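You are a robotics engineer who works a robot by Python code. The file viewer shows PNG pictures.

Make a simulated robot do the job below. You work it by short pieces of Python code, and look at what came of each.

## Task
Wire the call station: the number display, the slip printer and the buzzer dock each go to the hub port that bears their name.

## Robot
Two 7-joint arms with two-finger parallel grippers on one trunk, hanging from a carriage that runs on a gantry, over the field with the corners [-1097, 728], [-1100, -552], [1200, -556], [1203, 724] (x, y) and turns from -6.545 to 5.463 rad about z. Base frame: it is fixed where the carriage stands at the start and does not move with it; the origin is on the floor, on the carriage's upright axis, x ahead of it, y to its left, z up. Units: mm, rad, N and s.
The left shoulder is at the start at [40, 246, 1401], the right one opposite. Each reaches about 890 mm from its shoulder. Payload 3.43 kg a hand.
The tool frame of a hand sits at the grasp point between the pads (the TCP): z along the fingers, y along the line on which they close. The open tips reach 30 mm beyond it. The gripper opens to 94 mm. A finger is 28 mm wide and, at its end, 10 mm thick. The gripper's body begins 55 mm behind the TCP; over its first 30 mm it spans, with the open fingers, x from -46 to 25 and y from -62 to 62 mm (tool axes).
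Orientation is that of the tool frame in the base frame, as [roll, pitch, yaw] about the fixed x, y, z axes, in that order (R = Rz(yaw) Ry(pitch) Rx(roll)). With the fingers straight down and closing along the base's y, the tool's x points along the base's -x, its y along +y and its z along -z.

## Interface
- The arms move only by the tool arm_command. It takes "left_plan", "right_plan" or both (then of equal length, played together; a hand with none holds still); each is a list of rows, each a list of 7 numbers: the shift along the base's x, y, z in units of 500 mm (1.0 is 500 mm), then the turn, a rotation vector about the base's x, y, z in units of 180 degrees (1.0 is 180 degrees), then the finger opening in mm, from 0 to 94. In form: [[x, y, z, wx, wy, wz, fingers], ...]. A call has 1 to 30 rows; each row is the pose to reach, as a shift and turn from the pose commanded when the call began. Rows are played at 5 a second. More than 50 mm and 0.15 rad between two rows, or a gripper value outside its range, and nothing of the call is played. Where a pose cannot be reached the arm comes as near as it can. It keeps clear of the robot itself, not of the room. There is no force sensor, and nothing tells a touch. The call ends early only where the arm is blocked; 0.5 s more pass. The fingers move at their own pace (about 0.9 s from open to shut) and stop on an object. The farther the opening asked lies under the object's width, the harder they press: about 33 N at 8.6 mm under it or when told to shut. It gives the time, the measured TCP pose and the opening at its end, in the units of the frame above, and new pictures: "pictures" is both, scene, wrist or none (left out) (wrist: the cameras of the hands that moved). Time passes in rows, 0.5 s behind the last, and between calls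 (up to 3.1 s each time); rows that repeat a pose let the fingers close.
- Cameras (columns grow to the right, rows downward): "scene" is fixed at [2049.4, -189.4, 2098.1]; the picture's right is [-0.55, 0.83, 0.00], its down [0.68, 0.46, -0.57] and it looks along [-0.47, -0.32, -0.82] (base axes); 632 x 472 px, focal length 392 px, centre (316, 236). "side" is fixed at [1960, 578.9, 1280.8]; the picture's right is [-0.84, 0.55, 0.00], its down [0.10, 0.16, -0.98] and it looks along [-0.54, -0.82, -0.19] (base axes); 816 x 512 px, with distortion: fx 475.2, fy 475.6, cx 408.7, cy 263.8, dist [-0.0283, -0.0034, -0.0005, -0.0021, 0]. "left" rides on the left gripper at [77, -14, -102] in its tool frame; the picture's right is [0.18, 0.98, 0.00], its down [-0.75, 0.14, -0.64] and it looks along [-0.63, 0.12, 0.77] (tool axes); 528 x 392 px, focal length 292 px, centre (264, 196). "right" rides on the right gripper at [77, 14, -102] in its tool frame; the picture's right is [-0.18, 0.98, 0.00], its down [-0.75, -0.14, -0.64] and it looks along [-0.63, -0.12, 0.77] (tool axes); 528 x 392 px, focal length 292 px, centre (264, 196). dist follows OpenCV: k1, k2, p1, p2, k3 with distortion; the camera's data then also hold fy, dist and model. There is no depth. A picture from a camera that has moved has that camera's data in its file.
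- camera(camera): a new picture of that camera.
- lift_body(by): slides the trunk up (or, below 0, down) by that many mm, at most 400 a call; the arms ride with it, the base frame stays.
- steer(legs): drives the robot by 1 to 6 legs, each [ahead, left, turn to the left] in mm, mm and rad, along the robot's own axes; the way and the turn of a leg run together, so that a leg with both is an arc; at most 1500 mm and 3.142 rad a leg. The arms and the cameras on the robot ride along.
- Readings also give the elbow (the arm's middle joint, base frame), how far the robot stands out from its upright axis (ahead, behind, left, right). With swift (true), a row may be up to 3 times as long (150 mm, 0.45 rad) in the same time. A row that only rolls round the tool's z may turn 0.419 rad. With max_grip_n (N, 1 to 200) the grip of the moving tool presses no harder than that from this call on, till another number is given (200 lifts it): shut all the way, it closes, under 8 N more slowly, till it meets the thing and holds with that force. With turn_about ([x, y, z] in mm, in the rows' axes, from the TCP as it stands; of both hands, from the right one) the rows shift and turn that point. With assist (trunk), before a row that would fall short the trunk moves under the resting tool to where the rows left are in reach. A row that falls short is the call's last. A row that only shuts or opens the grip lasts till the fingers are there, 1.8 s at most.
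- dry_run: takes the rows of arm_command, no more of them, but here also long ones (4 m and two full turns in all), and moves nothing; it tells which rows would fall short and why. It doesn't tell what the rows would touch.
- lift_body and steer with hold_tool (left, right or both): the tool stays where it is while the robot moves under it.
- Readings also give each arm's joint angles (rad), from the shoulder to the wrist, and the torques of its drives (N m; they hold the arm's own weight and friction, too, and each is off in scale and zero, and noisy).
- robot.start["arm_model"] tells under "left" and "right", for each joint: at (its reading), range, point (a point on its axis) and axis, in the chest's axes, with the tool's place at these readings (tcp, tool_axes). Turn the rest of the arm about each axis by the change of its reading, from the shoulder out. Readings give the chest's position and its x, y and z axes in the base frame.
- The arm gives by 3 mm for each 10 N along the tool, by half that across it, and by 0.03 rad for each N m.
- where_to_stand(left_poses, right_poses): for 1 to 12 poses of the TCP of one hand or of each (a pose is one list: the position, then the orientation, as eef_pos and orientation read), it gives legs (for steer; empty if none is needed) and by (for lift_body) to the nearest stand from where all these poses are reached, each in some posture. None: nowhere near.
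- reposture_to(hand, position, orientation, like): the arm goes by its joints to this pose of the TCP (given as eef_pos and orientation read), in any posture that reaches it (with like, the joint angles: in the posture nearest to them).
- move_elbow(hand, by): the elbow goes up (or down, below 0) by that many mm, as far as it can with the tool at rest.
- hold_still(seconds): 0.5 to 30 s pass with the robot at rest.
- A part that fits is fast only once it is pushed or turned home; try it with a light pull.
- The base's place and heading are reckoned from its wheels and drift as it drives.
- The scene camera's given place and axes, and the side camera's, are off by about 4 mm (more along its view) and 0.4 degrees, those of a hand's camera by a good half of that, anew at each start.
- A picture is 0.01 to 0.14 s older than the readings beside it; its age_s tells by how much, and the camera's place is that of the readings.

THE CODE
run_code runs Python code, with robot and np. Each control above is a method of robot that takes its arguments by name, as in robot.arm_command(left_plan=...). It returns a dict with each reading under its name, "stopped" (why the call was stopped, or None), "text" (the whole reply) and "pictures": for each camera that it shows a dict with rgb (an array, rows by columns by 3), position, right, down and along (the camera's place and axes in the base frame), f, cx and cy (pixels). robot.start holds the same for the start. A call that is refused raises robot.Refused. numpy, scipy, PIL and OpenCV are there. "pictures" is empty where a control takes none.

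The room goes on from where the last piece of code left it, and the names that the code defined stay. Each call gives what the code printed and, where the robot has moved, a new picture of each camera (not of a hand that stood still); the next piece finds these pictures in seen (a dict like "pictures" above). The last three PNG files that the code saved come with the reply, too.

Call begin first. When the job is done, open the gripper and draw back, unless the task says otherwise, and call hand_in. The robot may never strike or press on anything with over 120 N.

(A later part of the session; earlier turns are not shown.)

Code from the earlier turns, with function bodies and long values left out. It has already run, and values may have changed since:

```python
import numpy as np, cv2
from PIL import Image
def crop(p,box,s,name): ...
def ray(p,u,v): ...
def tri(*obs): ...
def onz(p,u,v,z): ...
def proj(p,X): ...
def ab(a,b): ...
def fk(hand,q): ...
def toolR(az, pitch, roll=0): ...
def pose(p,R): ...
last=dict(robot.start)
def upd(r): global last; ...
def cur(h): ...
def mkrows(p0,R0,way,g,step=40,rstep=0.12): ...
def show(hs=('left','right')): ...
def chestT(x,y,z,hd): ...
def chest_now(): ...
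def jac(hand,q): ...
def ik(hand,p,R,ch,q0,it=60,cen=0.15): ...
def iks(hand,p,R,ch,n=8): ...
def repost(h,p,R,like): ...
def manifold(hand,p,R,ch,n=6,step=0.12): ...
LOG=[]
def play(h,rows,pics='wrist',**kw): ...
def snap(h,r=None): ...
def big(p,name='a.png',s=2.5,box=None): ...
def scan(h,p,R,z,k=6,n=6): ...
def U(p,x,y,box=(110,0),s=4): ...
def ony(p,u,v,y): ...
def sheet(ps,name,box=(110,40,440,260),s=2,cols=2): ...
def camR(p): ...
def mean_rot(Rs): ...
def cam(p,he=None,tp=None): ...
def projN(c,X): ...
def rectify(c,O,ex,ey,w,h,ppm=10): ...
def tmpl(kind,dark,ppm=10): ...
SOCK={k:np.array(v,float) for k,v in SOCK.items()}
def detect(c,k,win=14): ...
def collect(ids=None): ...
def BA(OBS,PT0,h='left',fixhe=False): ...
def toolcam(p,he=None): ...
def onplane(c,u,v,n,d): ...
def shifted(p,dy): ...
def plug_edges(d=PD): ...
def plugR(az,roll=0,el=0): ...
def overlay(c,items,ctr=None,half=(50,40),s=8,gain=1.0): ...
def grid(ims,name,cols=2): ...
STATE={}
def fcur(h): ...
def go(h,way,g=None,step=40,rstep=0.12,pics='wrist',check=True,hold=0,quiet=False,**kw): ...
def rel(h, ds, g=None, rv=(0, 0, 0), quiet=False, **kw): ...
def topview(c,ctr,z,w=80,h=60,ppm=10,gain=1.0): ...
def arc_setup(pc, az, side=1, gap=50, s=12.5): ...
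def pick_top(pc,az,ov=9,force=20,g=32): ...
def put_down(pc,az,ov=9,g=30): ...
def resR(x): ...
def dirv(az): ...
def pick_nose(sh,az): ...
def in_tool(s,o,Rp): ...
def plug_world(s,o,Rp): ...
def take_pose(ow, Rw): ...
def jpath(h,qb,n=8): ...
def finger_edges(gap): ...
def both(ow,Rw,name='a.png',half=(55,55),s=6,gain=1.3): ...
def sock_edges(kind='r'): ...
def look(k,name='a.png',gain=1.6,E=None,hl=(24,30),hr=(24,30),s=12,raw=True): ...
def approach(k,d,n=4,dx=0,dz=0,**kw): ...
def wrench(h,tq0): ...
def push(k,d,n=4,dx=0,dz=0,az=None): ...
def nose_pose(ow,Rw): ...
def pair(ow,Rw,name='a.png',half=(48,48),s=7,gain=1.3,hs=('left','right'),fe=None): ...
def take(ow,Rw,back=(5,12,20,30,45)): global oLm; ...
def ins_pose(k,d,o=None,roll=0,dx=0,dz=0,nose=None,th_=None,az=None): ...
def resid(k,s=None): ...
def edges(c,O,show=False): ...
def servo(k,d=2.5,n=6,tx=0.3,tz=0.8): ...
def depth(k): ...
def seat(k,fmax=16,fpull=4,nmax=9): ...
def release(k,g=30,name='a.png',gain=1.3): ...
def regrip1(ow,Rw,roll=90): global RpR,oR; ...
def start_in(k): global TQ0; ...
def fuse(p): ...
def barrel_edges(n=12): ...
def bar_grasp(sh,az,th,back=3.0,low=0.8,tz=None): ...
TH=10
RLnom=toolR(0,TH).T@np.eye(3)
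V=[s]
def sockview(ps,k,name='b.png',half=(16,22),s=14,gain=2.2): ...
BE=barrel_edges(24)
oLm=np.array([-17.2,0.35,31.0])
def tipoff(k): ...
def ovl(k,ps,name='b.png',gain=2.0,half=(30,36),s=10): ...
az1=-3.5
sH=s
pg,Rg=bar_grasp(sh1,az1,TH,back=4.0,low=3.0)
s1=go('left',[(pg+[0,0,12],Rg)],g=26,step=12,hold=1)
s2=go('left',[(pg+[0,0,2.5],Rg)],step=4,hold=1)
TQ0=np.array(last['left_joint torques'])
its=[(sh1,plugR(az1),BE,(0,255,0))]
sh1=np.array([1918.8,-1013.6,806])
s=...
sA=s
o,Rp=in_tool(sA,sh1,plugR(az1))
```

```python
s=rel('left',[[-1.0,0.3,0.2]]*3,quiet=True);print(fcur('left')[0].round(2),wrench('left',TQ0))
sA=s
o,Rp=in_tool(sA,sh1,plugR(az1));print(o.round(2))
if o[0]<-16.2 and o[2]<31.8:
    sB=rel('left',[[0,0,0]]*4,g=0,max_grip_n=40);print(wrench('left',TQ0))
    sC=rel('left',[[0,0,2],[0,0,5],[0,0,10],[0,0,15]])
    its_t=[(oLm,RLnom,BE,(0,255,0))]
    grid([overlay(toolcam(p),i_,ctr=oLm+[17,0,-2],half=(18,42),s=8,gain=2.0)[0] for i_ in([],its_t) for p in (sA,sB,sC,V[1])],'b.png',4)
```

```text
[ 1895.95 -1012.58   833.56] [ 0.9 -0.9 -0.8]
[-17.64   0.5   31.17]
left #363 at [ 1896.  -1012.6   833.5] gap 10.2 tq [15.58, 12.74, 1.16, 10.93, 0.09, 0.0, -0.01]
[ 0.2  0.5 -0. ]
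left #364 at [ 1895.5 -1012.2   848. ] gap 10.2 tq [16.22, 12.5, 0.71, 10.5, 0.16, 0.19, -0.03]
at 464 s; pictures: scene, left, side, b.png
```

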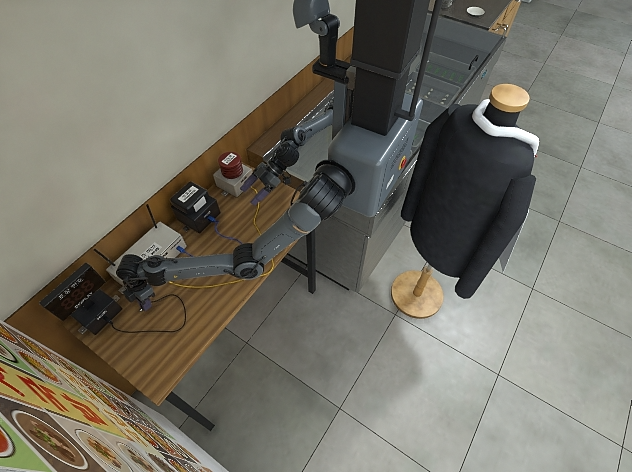

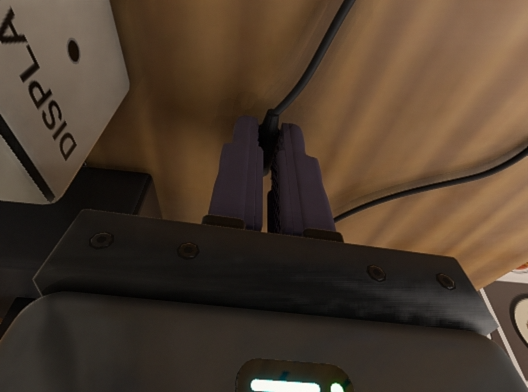

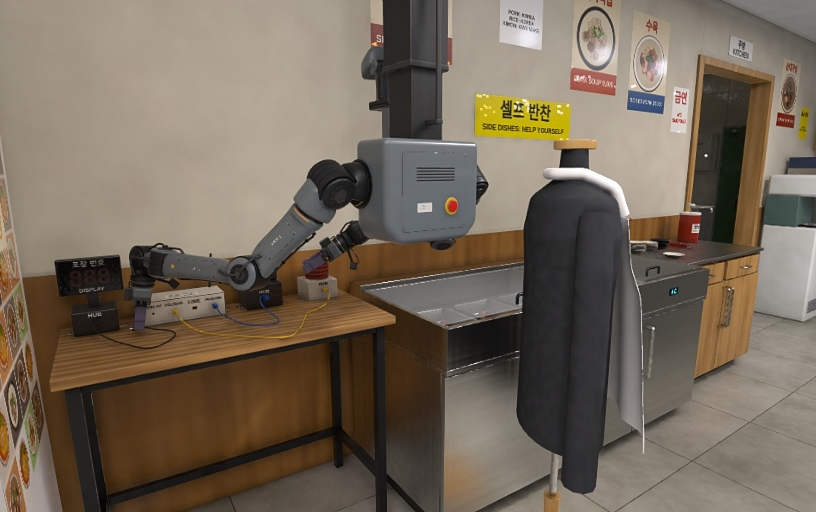

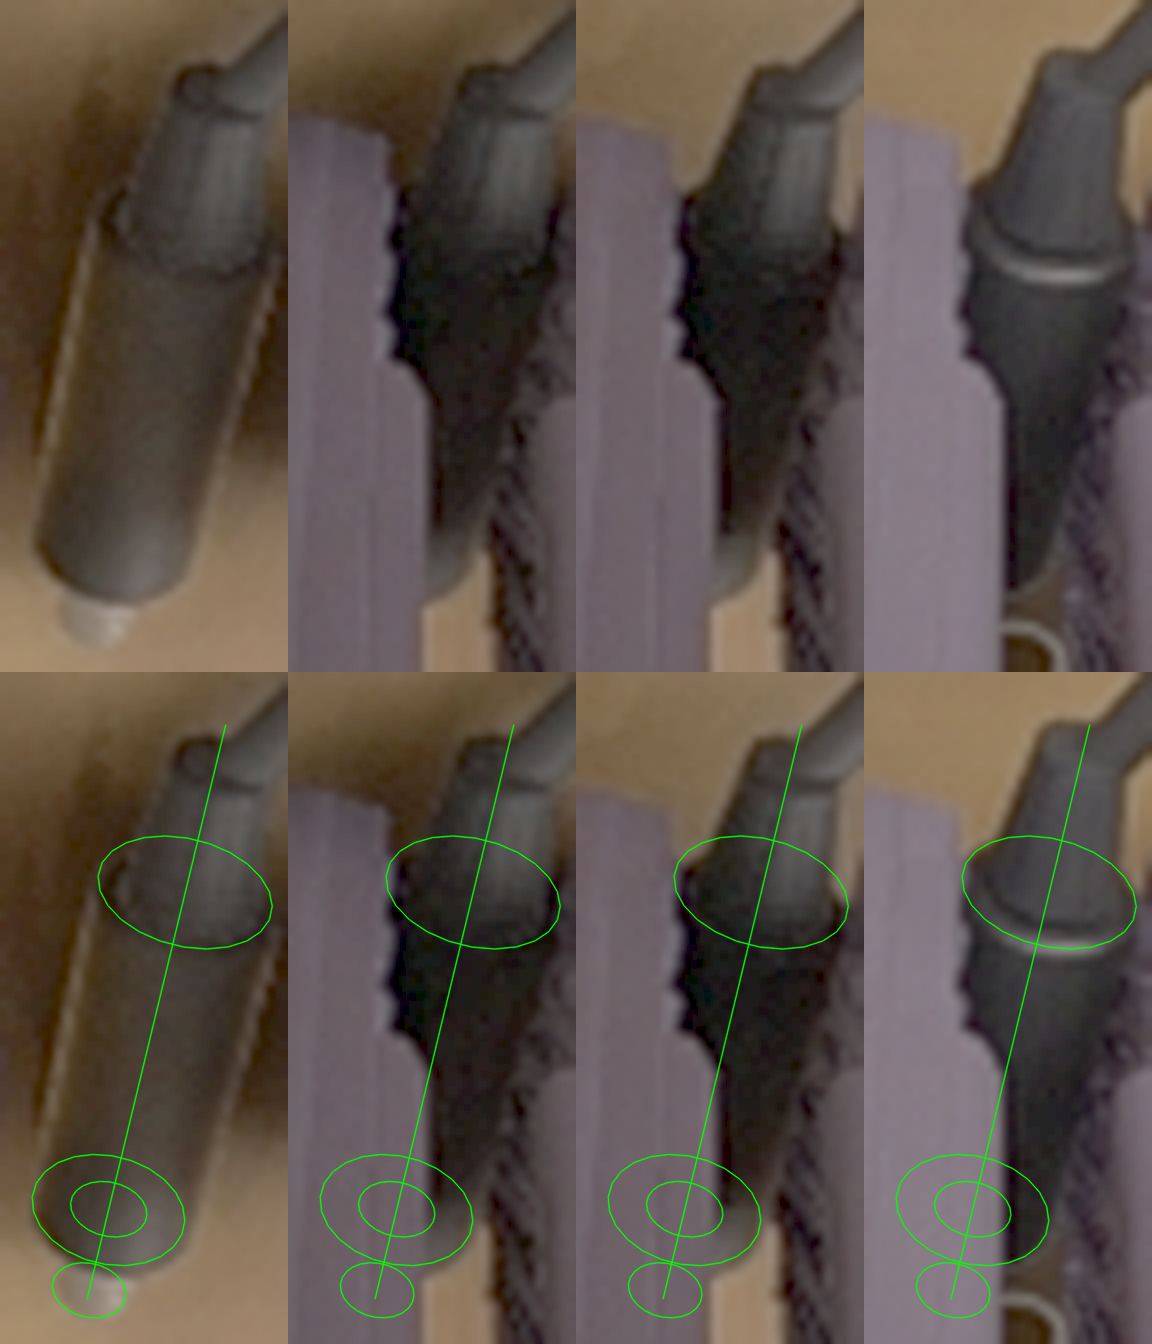

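```python
oLm=np.array([-18.1,0.35,30.9])
p0,R0_=fcur('left')
p1,R1=ins_pose('hD',32,roll=0,dx=-8,dz=14)
s=go('left',[(p0+[-5,5,28],R0_),(p1,R1)],step=15,rstep=0.08,hold=1)
V2=[s]
p2,R2=ins_pose('hD',7,roll=0)
s=go('left',[(p2-R2[:,1]*7.5-R2[:,2]*6,R2)],step=8,rstep=0.08,hold=1)
V2.append(s)
sockview(V2,'hD',gain=1.3)
print([detect(cam(p),'hD',8)[1:3] for p in V2])
big(s,'a.png',2)
```

```text
left #365 at [ 1843.5 -1018.3   881.3] err [-0.8 -0.6 -0.5] [-0.1 -0.3 -0.1] gap 10.2 q [0.581, 0.304, 0.838, 1.239, -0.567, -1.765, -0.393] elb [1584.8, -757.2, 999.3]
left #366 at [ 1845.8 -1041.1   874.8] err [1.  0.5 1.1] [ 0.1  0.2 -0. ] gap 10.2 q [0.62, 0.349, 0.768, 1.119, -0.532, -1.703, -0.37] elb [1598.0, -764.4, 1008.4]
[(0.30828770995140076, array([ 1856.5, -1082.4,   840.8])), (0.6021043062210083, array([ 1852.7, -1082.4,   840.7]))]
at 471 s; pictures: scene, left, side, b.png, a.png
```

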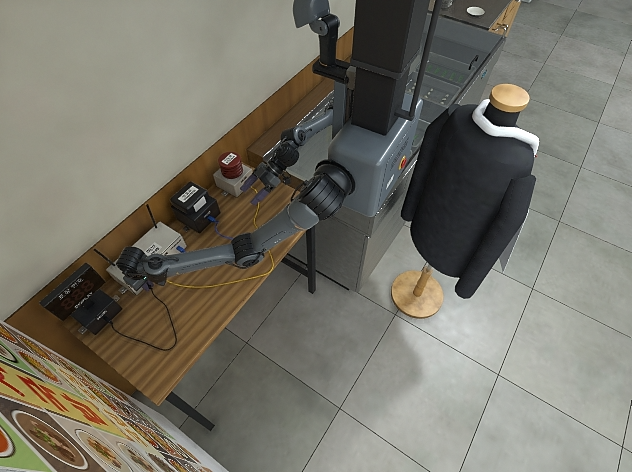

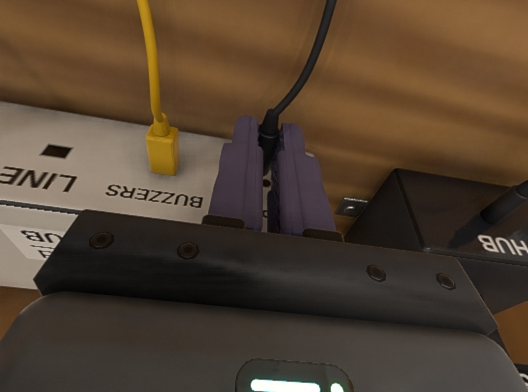

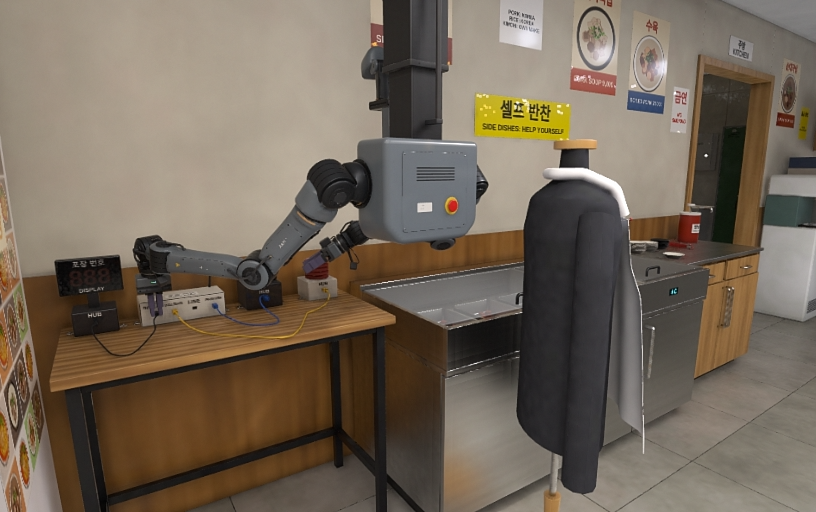

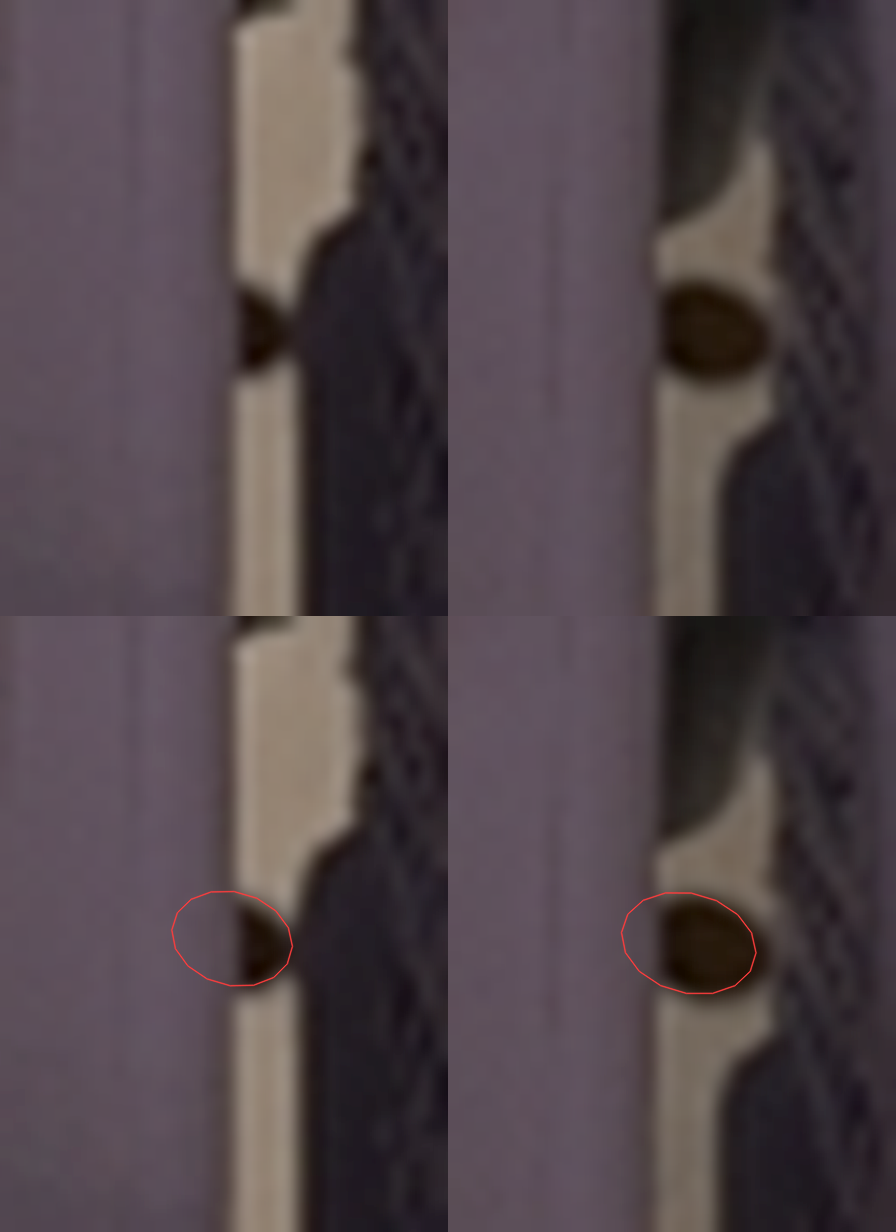

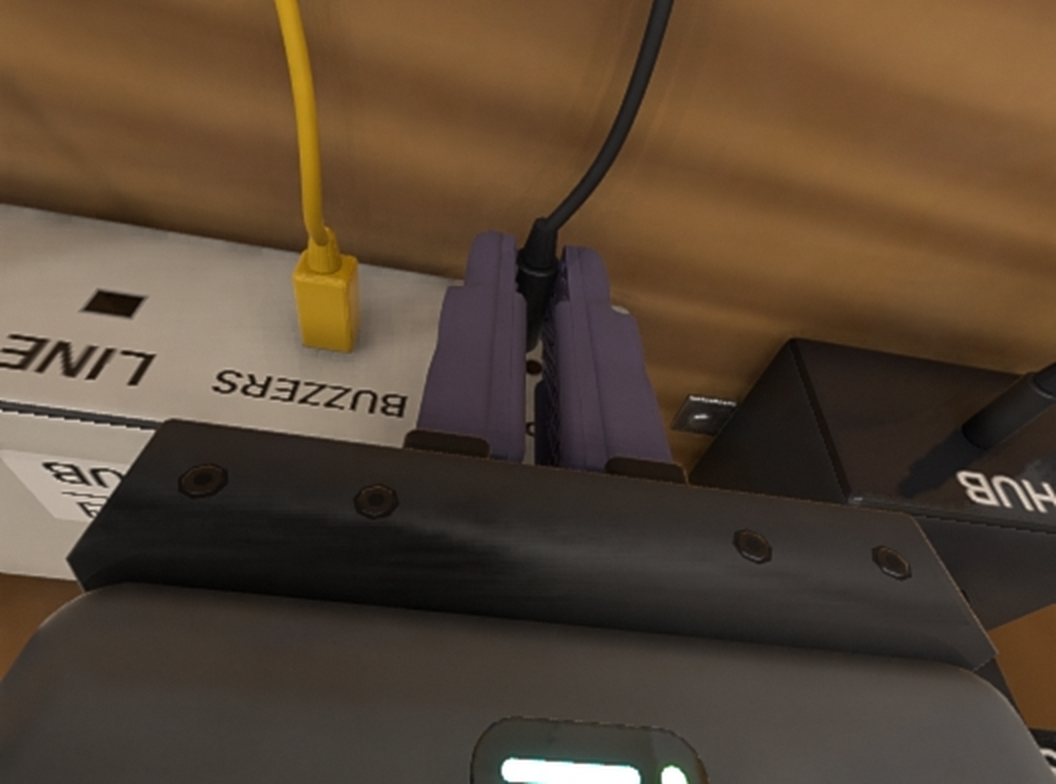

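```python
SOCK['hD']=np.array([1852.8,-1082.4,840.8])
oLm=np.array([-17.2,0.4,29.7])
p2,R2=ins_pose('hD',3.5,roll=0)
s=go('left',[(p2,R2)],step=4,rstep=0.05,hold=2)
e,a=tipoff('hD');print(e.round(2),a.round(3))
if max(abs(e[0]),abs(e[2]))>0.5:
    s=rel('left',[np.array([-e[0],0,-e[2]])*0.5]*3,quiet=True);print(tipoff('hD')[0].round(2))
ovl('hD',[s],gain=1.5)
```

```text
left #367 at [ 1853.1 -1048.    866.2] err [ 0.6 -0.7 -0.8] [-0.   0.2 -0. ] gap 10.2 q [0.634, 0.382, 0.74, 1.042, -0.517, -1.651, -0.372] elb [1605.1, -764.1, 1014.1]
[ 0.47  2.84 -0.82] [-0.004 -1.     0.   ]
[ 0.28  3.23 -1.03]
at 473 s; pictures: scene, left, side, b.png
```

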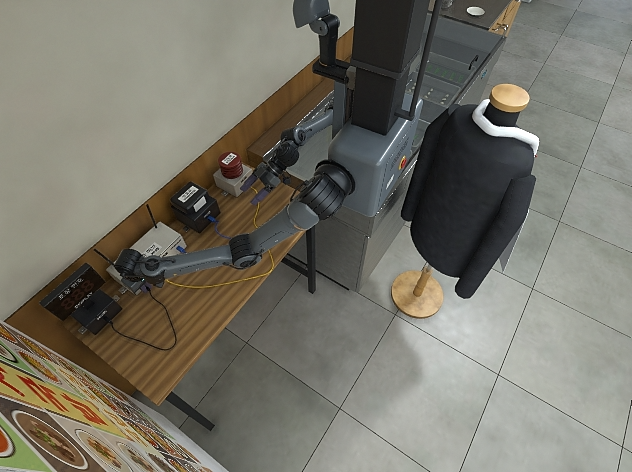

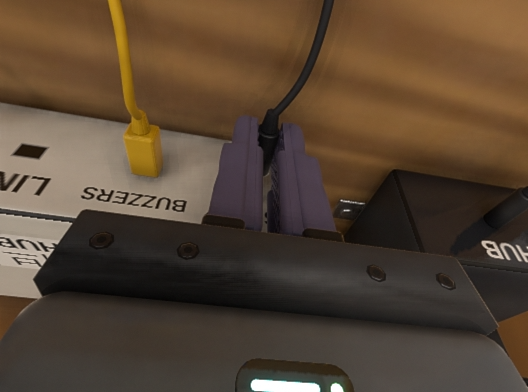

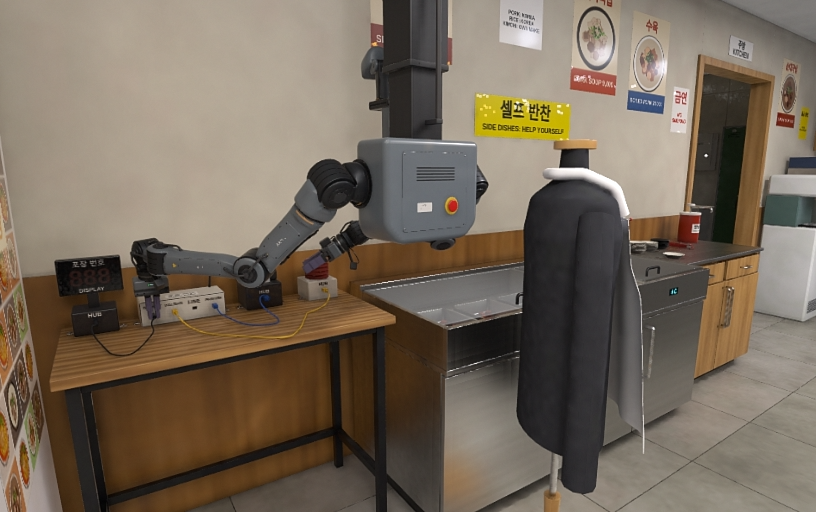

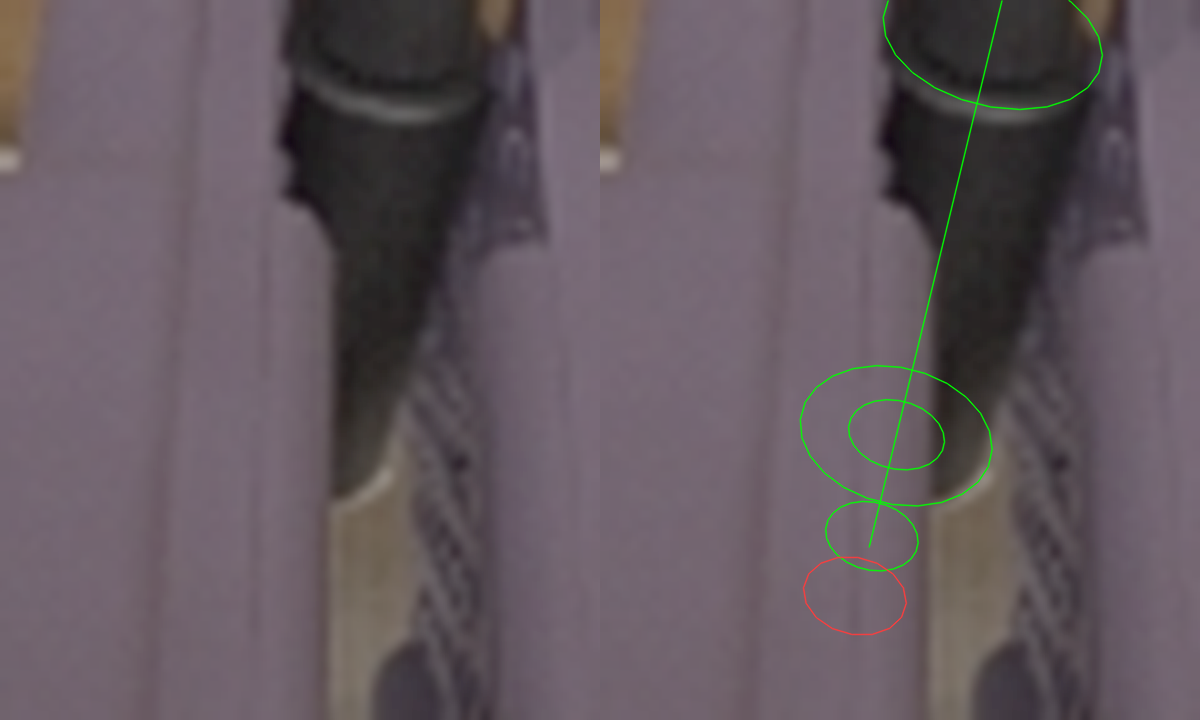

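```python
TQ0=np.array(last['left_joint torques'])
for i in range(5):
    s=push('hD',1.8,n=2,dz=0.2 if i==0 else 0)
    if wrench('left',TQ0)[1]<-6: break
ovl('hD',[s],gain=1.5)
```

```text
#369 shoulder rel socket [ 0.  10.4 -0.7] F [ 1.1 -0.7 -0.9] gap 10.2
#370 shoulder rel socket [ 0.4  9.4 -0.3] F [ 2.3 -1.9 -1. ] gap 10.2
#371 shoulder rel socket [-0.3  8.1 -0.4] F [ 1.6 -3.7 -1.9] gap 10.2
#372 shoulder rel socket [ 0.2  6.6 -0.7] F [ 2.7 -5.2 -2.8] gap 10.2
#373 shoulder rel socket [-0.4  5.5 -0.3] F [ 0.5 -6.1 -0.6] gap 10.2
at 477 s; pictures: scene, left, side, b.png
```

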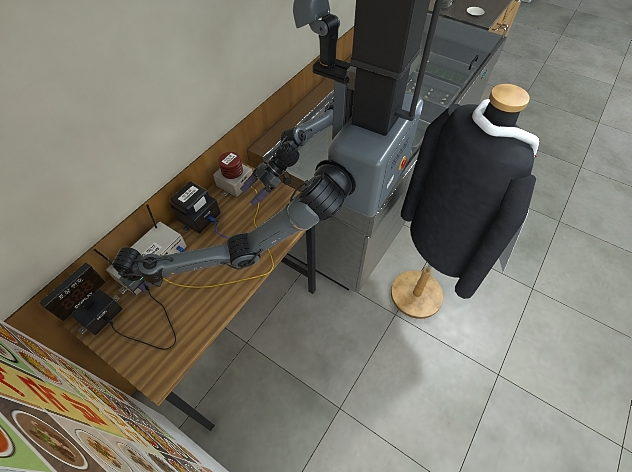

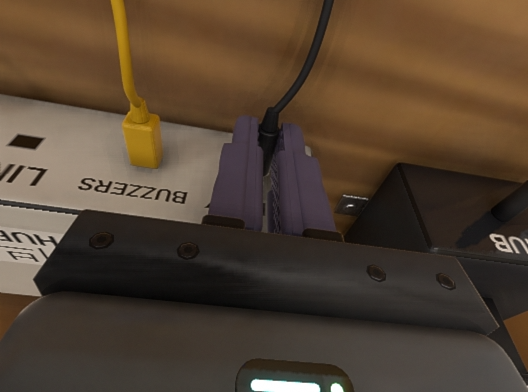

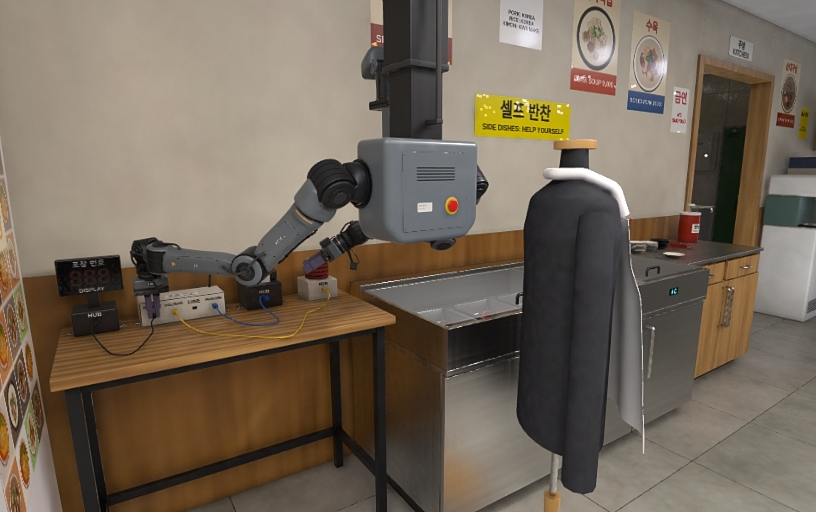

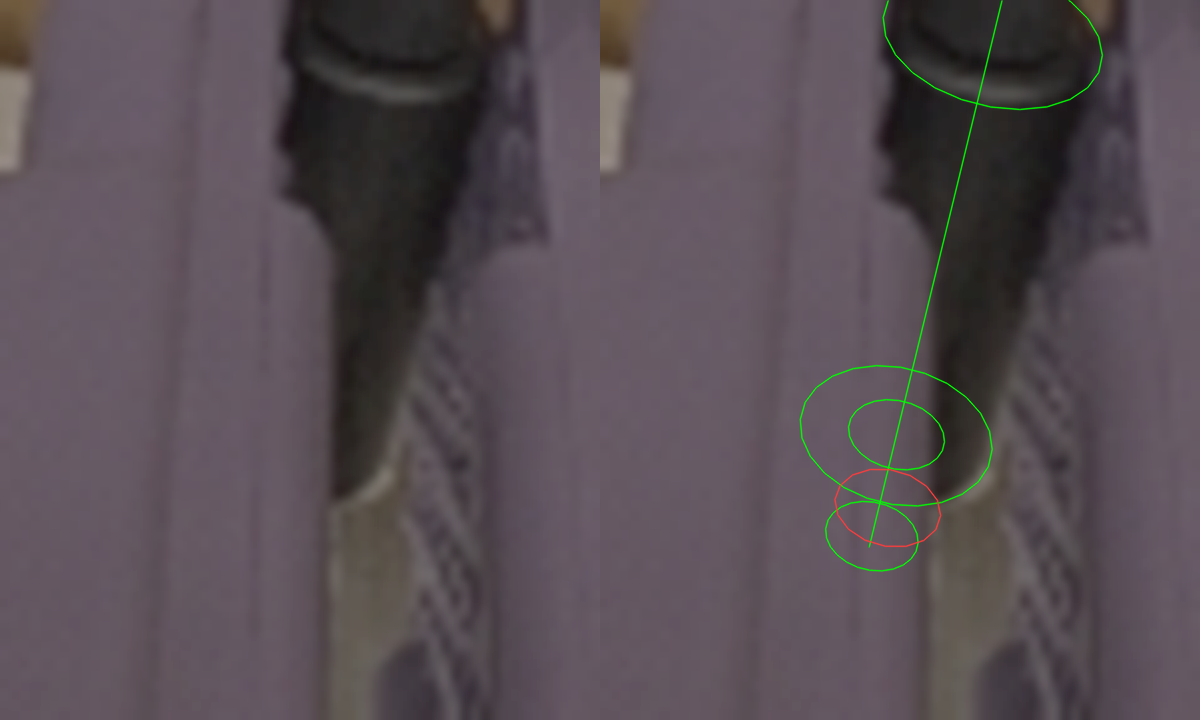

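```python
its_t=[(oLm,RLnom,BE,(0,255,0))]
ps=[LOG[i] for i in (368,370,371,372,373)]
grid([overlay(toolcam(p),i_,ctr=oLm+[17,0,-2],half=(16,44),s=8,gain=2.0)[0] for i_ in([],its_t) for p in ps],'b.png',5)
sR=snap('right');crop(sR,(270,55,350,125),12,'a.png')
```

```text
at 477 s; pictures: b.png, a.png
```

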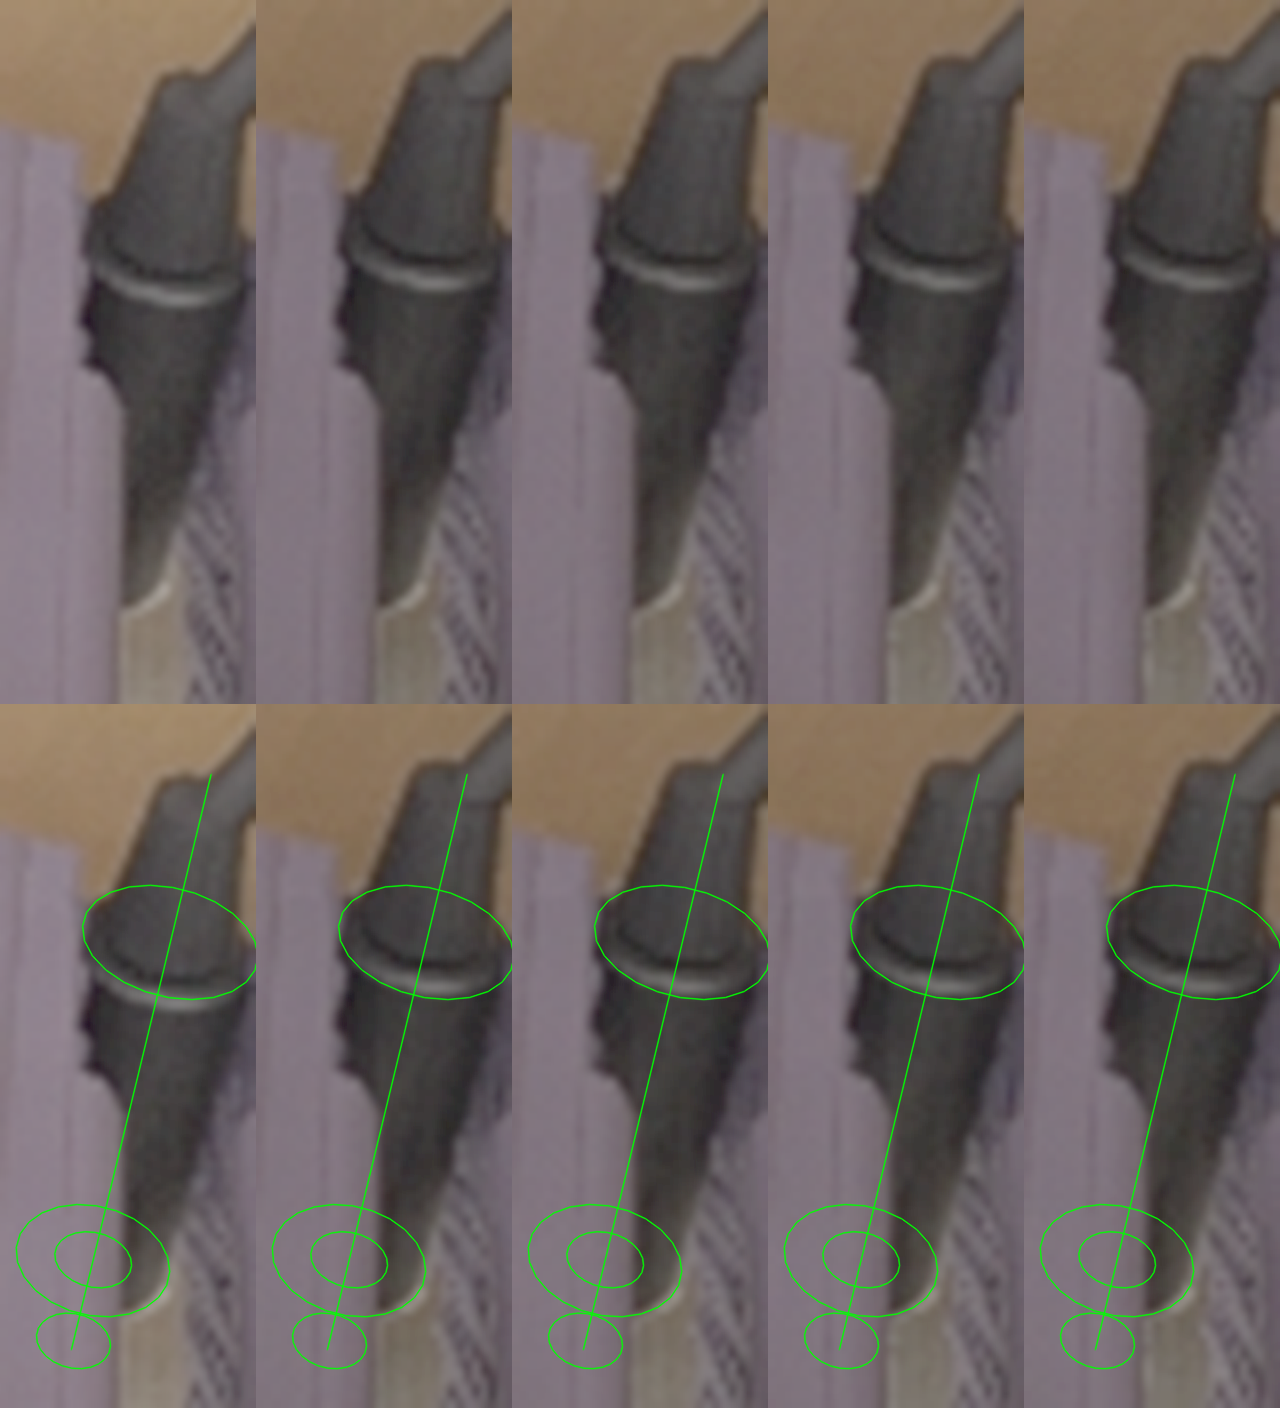

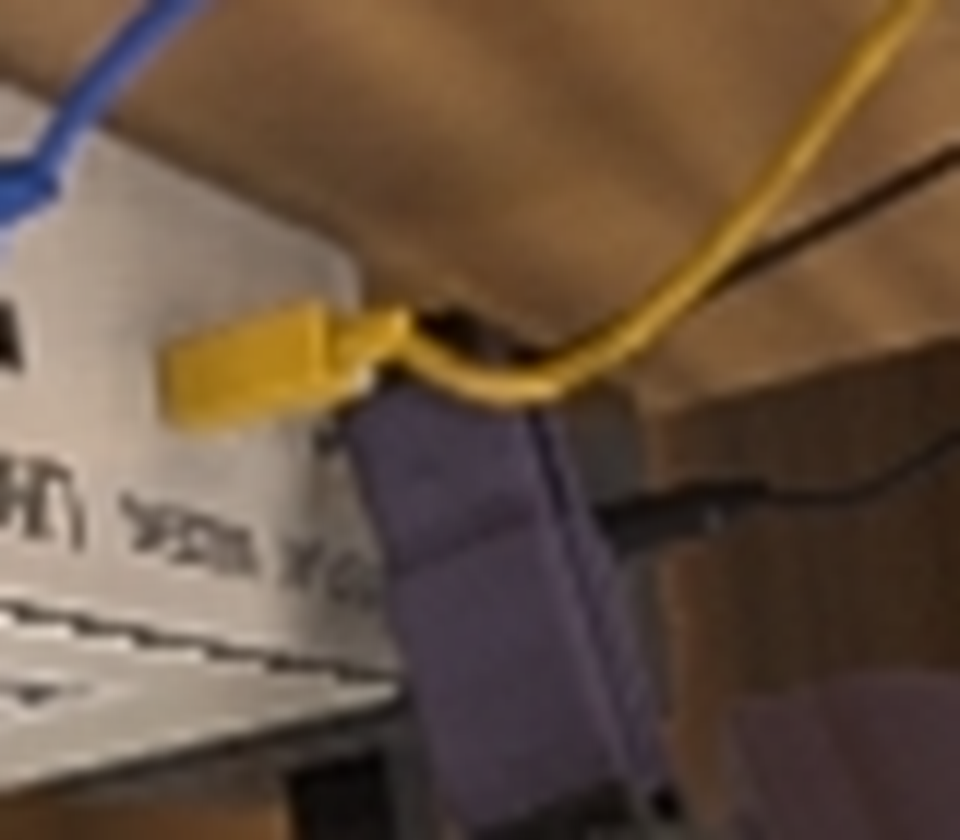

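```python
for i in range(10):
    s=push('hD',2.0,n=2,dx=-0.3 if i==0 else 0)
    F=wrench('left',TQ0)[1]
    if F<-17.5: break
ovl('hD',[s],gain=1.5)
```

```text
#375 shoulder rel socket [ 0.   5.3 -0.3] F [-0.6 -6.9 -0.3] gap 10.2
#376 shoulder rel socket [ 0.7  4.1 -0. ] F [  0.8 -10.8  -2.6] gap 10.2
#377 shoulder rel socket [ 0.3  3.8 -0.7] F [  2.9 -13.9  -4.8] gap 10.2
#378 shoulder rel socket [ 0.5  0.3 -0. ] F [ -0.3 -10.   -2. ] gap 10.2
#379 shoulder rel socket [ 0.3 -0.2  0.1] F [  4.  -15.6  -4.6] gap 10.2
#380 shoulder rel socket [ 0.1 -0.1 -0.3] F [  1.7 -17.5  -4.1] gap 10.2
#381 shoulder rel socket [ 0.4 -0.8  0.3] F [  4.4 -20.6  -6.5] gap 10.2
at 482 s; pictures: scene, left, side, b.png
```

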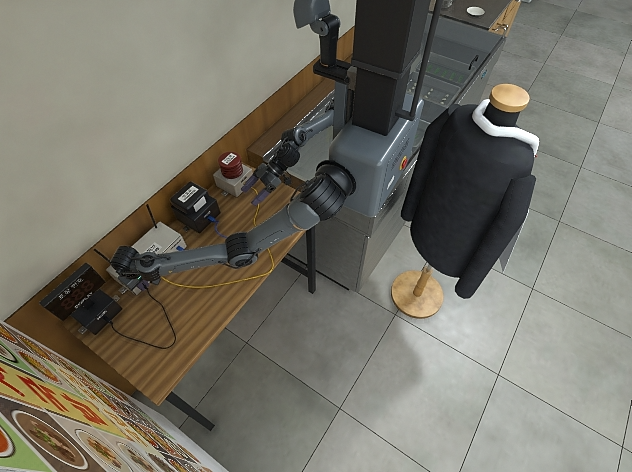

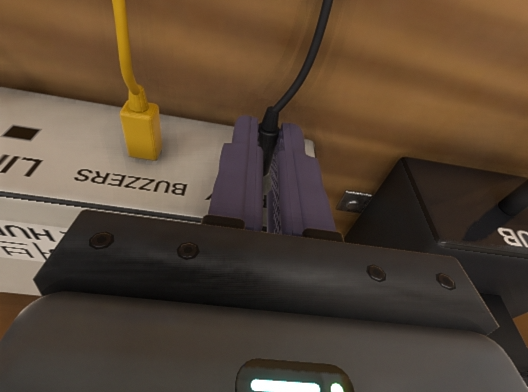

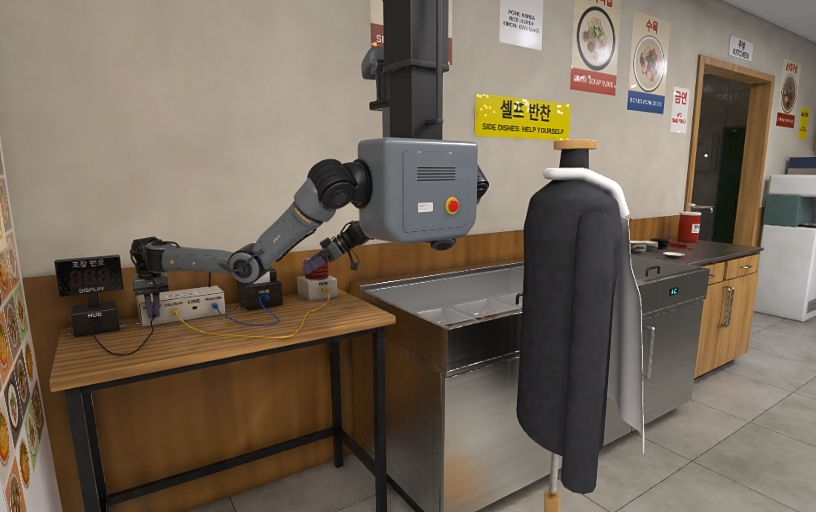

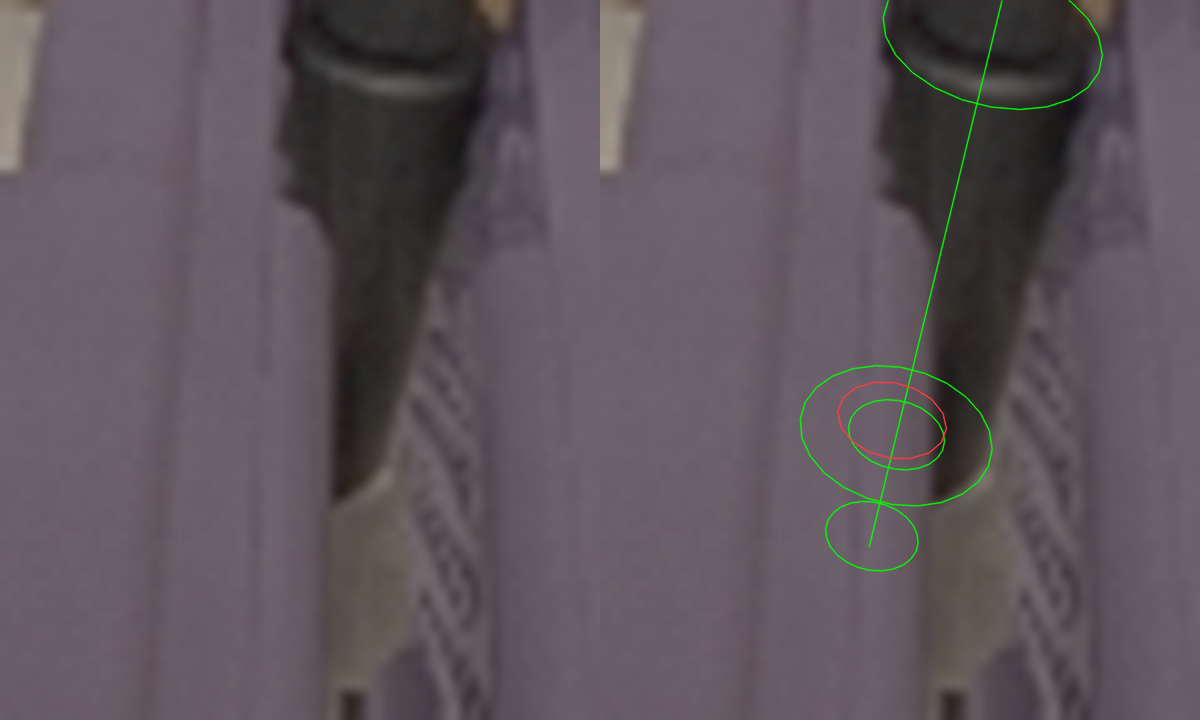

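```python
d0=depth('hD');back=0
for i in range(14):
    st=3 if wrench('left',TQ0)[1]<-7 else 1.2
    push('hD',-st,n=2);back+=st
    if wrench('left',TQ0)[1]>3.5 or depth('hD')>d0+4.0: break
print(back,depth('hD')-d0)
```

```text
#382 shoulder rel socket [ 0.5  0.1 -0. ] F [  2.5 -16.7  -4.3] gap 10.2
#383 shoulder rel socket [ 0.2  0.2 -0.7] F [ 0.4 -9.5 -1.5] gap 10.2
#384 shoulder rel socket [-0.1  0.3  0. ] F [-1.3 -4.4 -0.4] gap 10.2
#385 shoulder rel socket [ 0.2  0.1 -0.2] F [-0.1 -4.  -0.7] gap 10.2
#386 shoulder rel socket [0.5 0.2 0.4] F [-0.5 -0.7 -0.3] gap 10.2
#387 shoulder rel socket [-0.1  1.  -0.4] F [-1.8  2.2  0.8] gap 10.2
#388 shoulder rel socket [-0.   0.4 -0.1] F [-2.4  4.4  2.2] gap 10.2
13.799999999999997 1.154196594621908
at 487 s; pictures: scene, right, side
```

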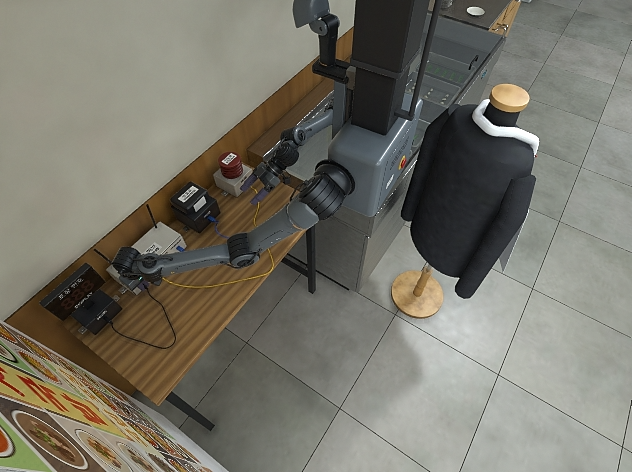

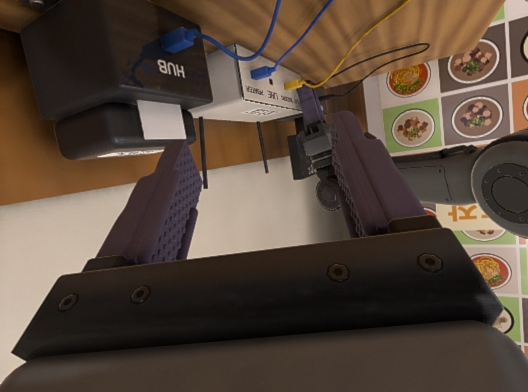

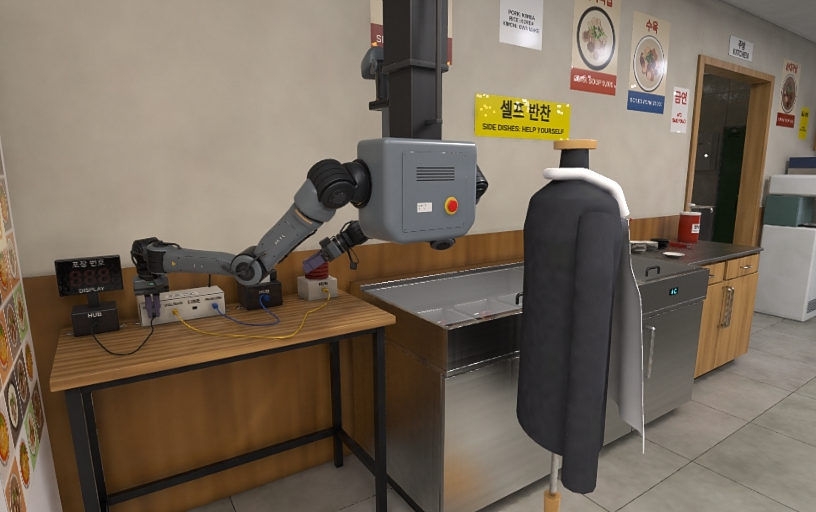

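```python
push('hD',back-1.5,n=5);push('hD',-(back-1.5-3.0),n=4)
rel('left',[[0,0,0]]*3,g=28,quiet=True)
s0=STATE['left']
tl,Rl=fcur('left')
s=rel('left',[-Rl[:,2]*k_+np.array([0,min(k_*0.2,4),0]) for k_ in(4,10,18,28,40)])
grid([overlay(cam(p),[],ctr=SOCK['hD']+[0,15,0],half=(45,50),s=7,gain=1.4)[0] for p in (s0,s)],'b.png')
big(s,'a.png',2)
sR=snap('right');crop(sR,(235,45,345,125),10,'c.png')
```

```text
#389 shoulder rel socket [ 0.4 -0.3  0.3] F [  4.8 -17.7  -7.6] gap 10.1
#390 shoulder rel socket [ 0.1 -0.  -0.4] F [ 0.3 -0.5  0.1] gap 10.2
left #392 at [ 1851.8 -1049.2   906.7] gap 28.5 tq [17.77, 10.3, -2.06, 10.34, -0.07, 0.02, 0.05]
at 492 s; pictures: scene, left, side, b.png, a.png, c.png
```

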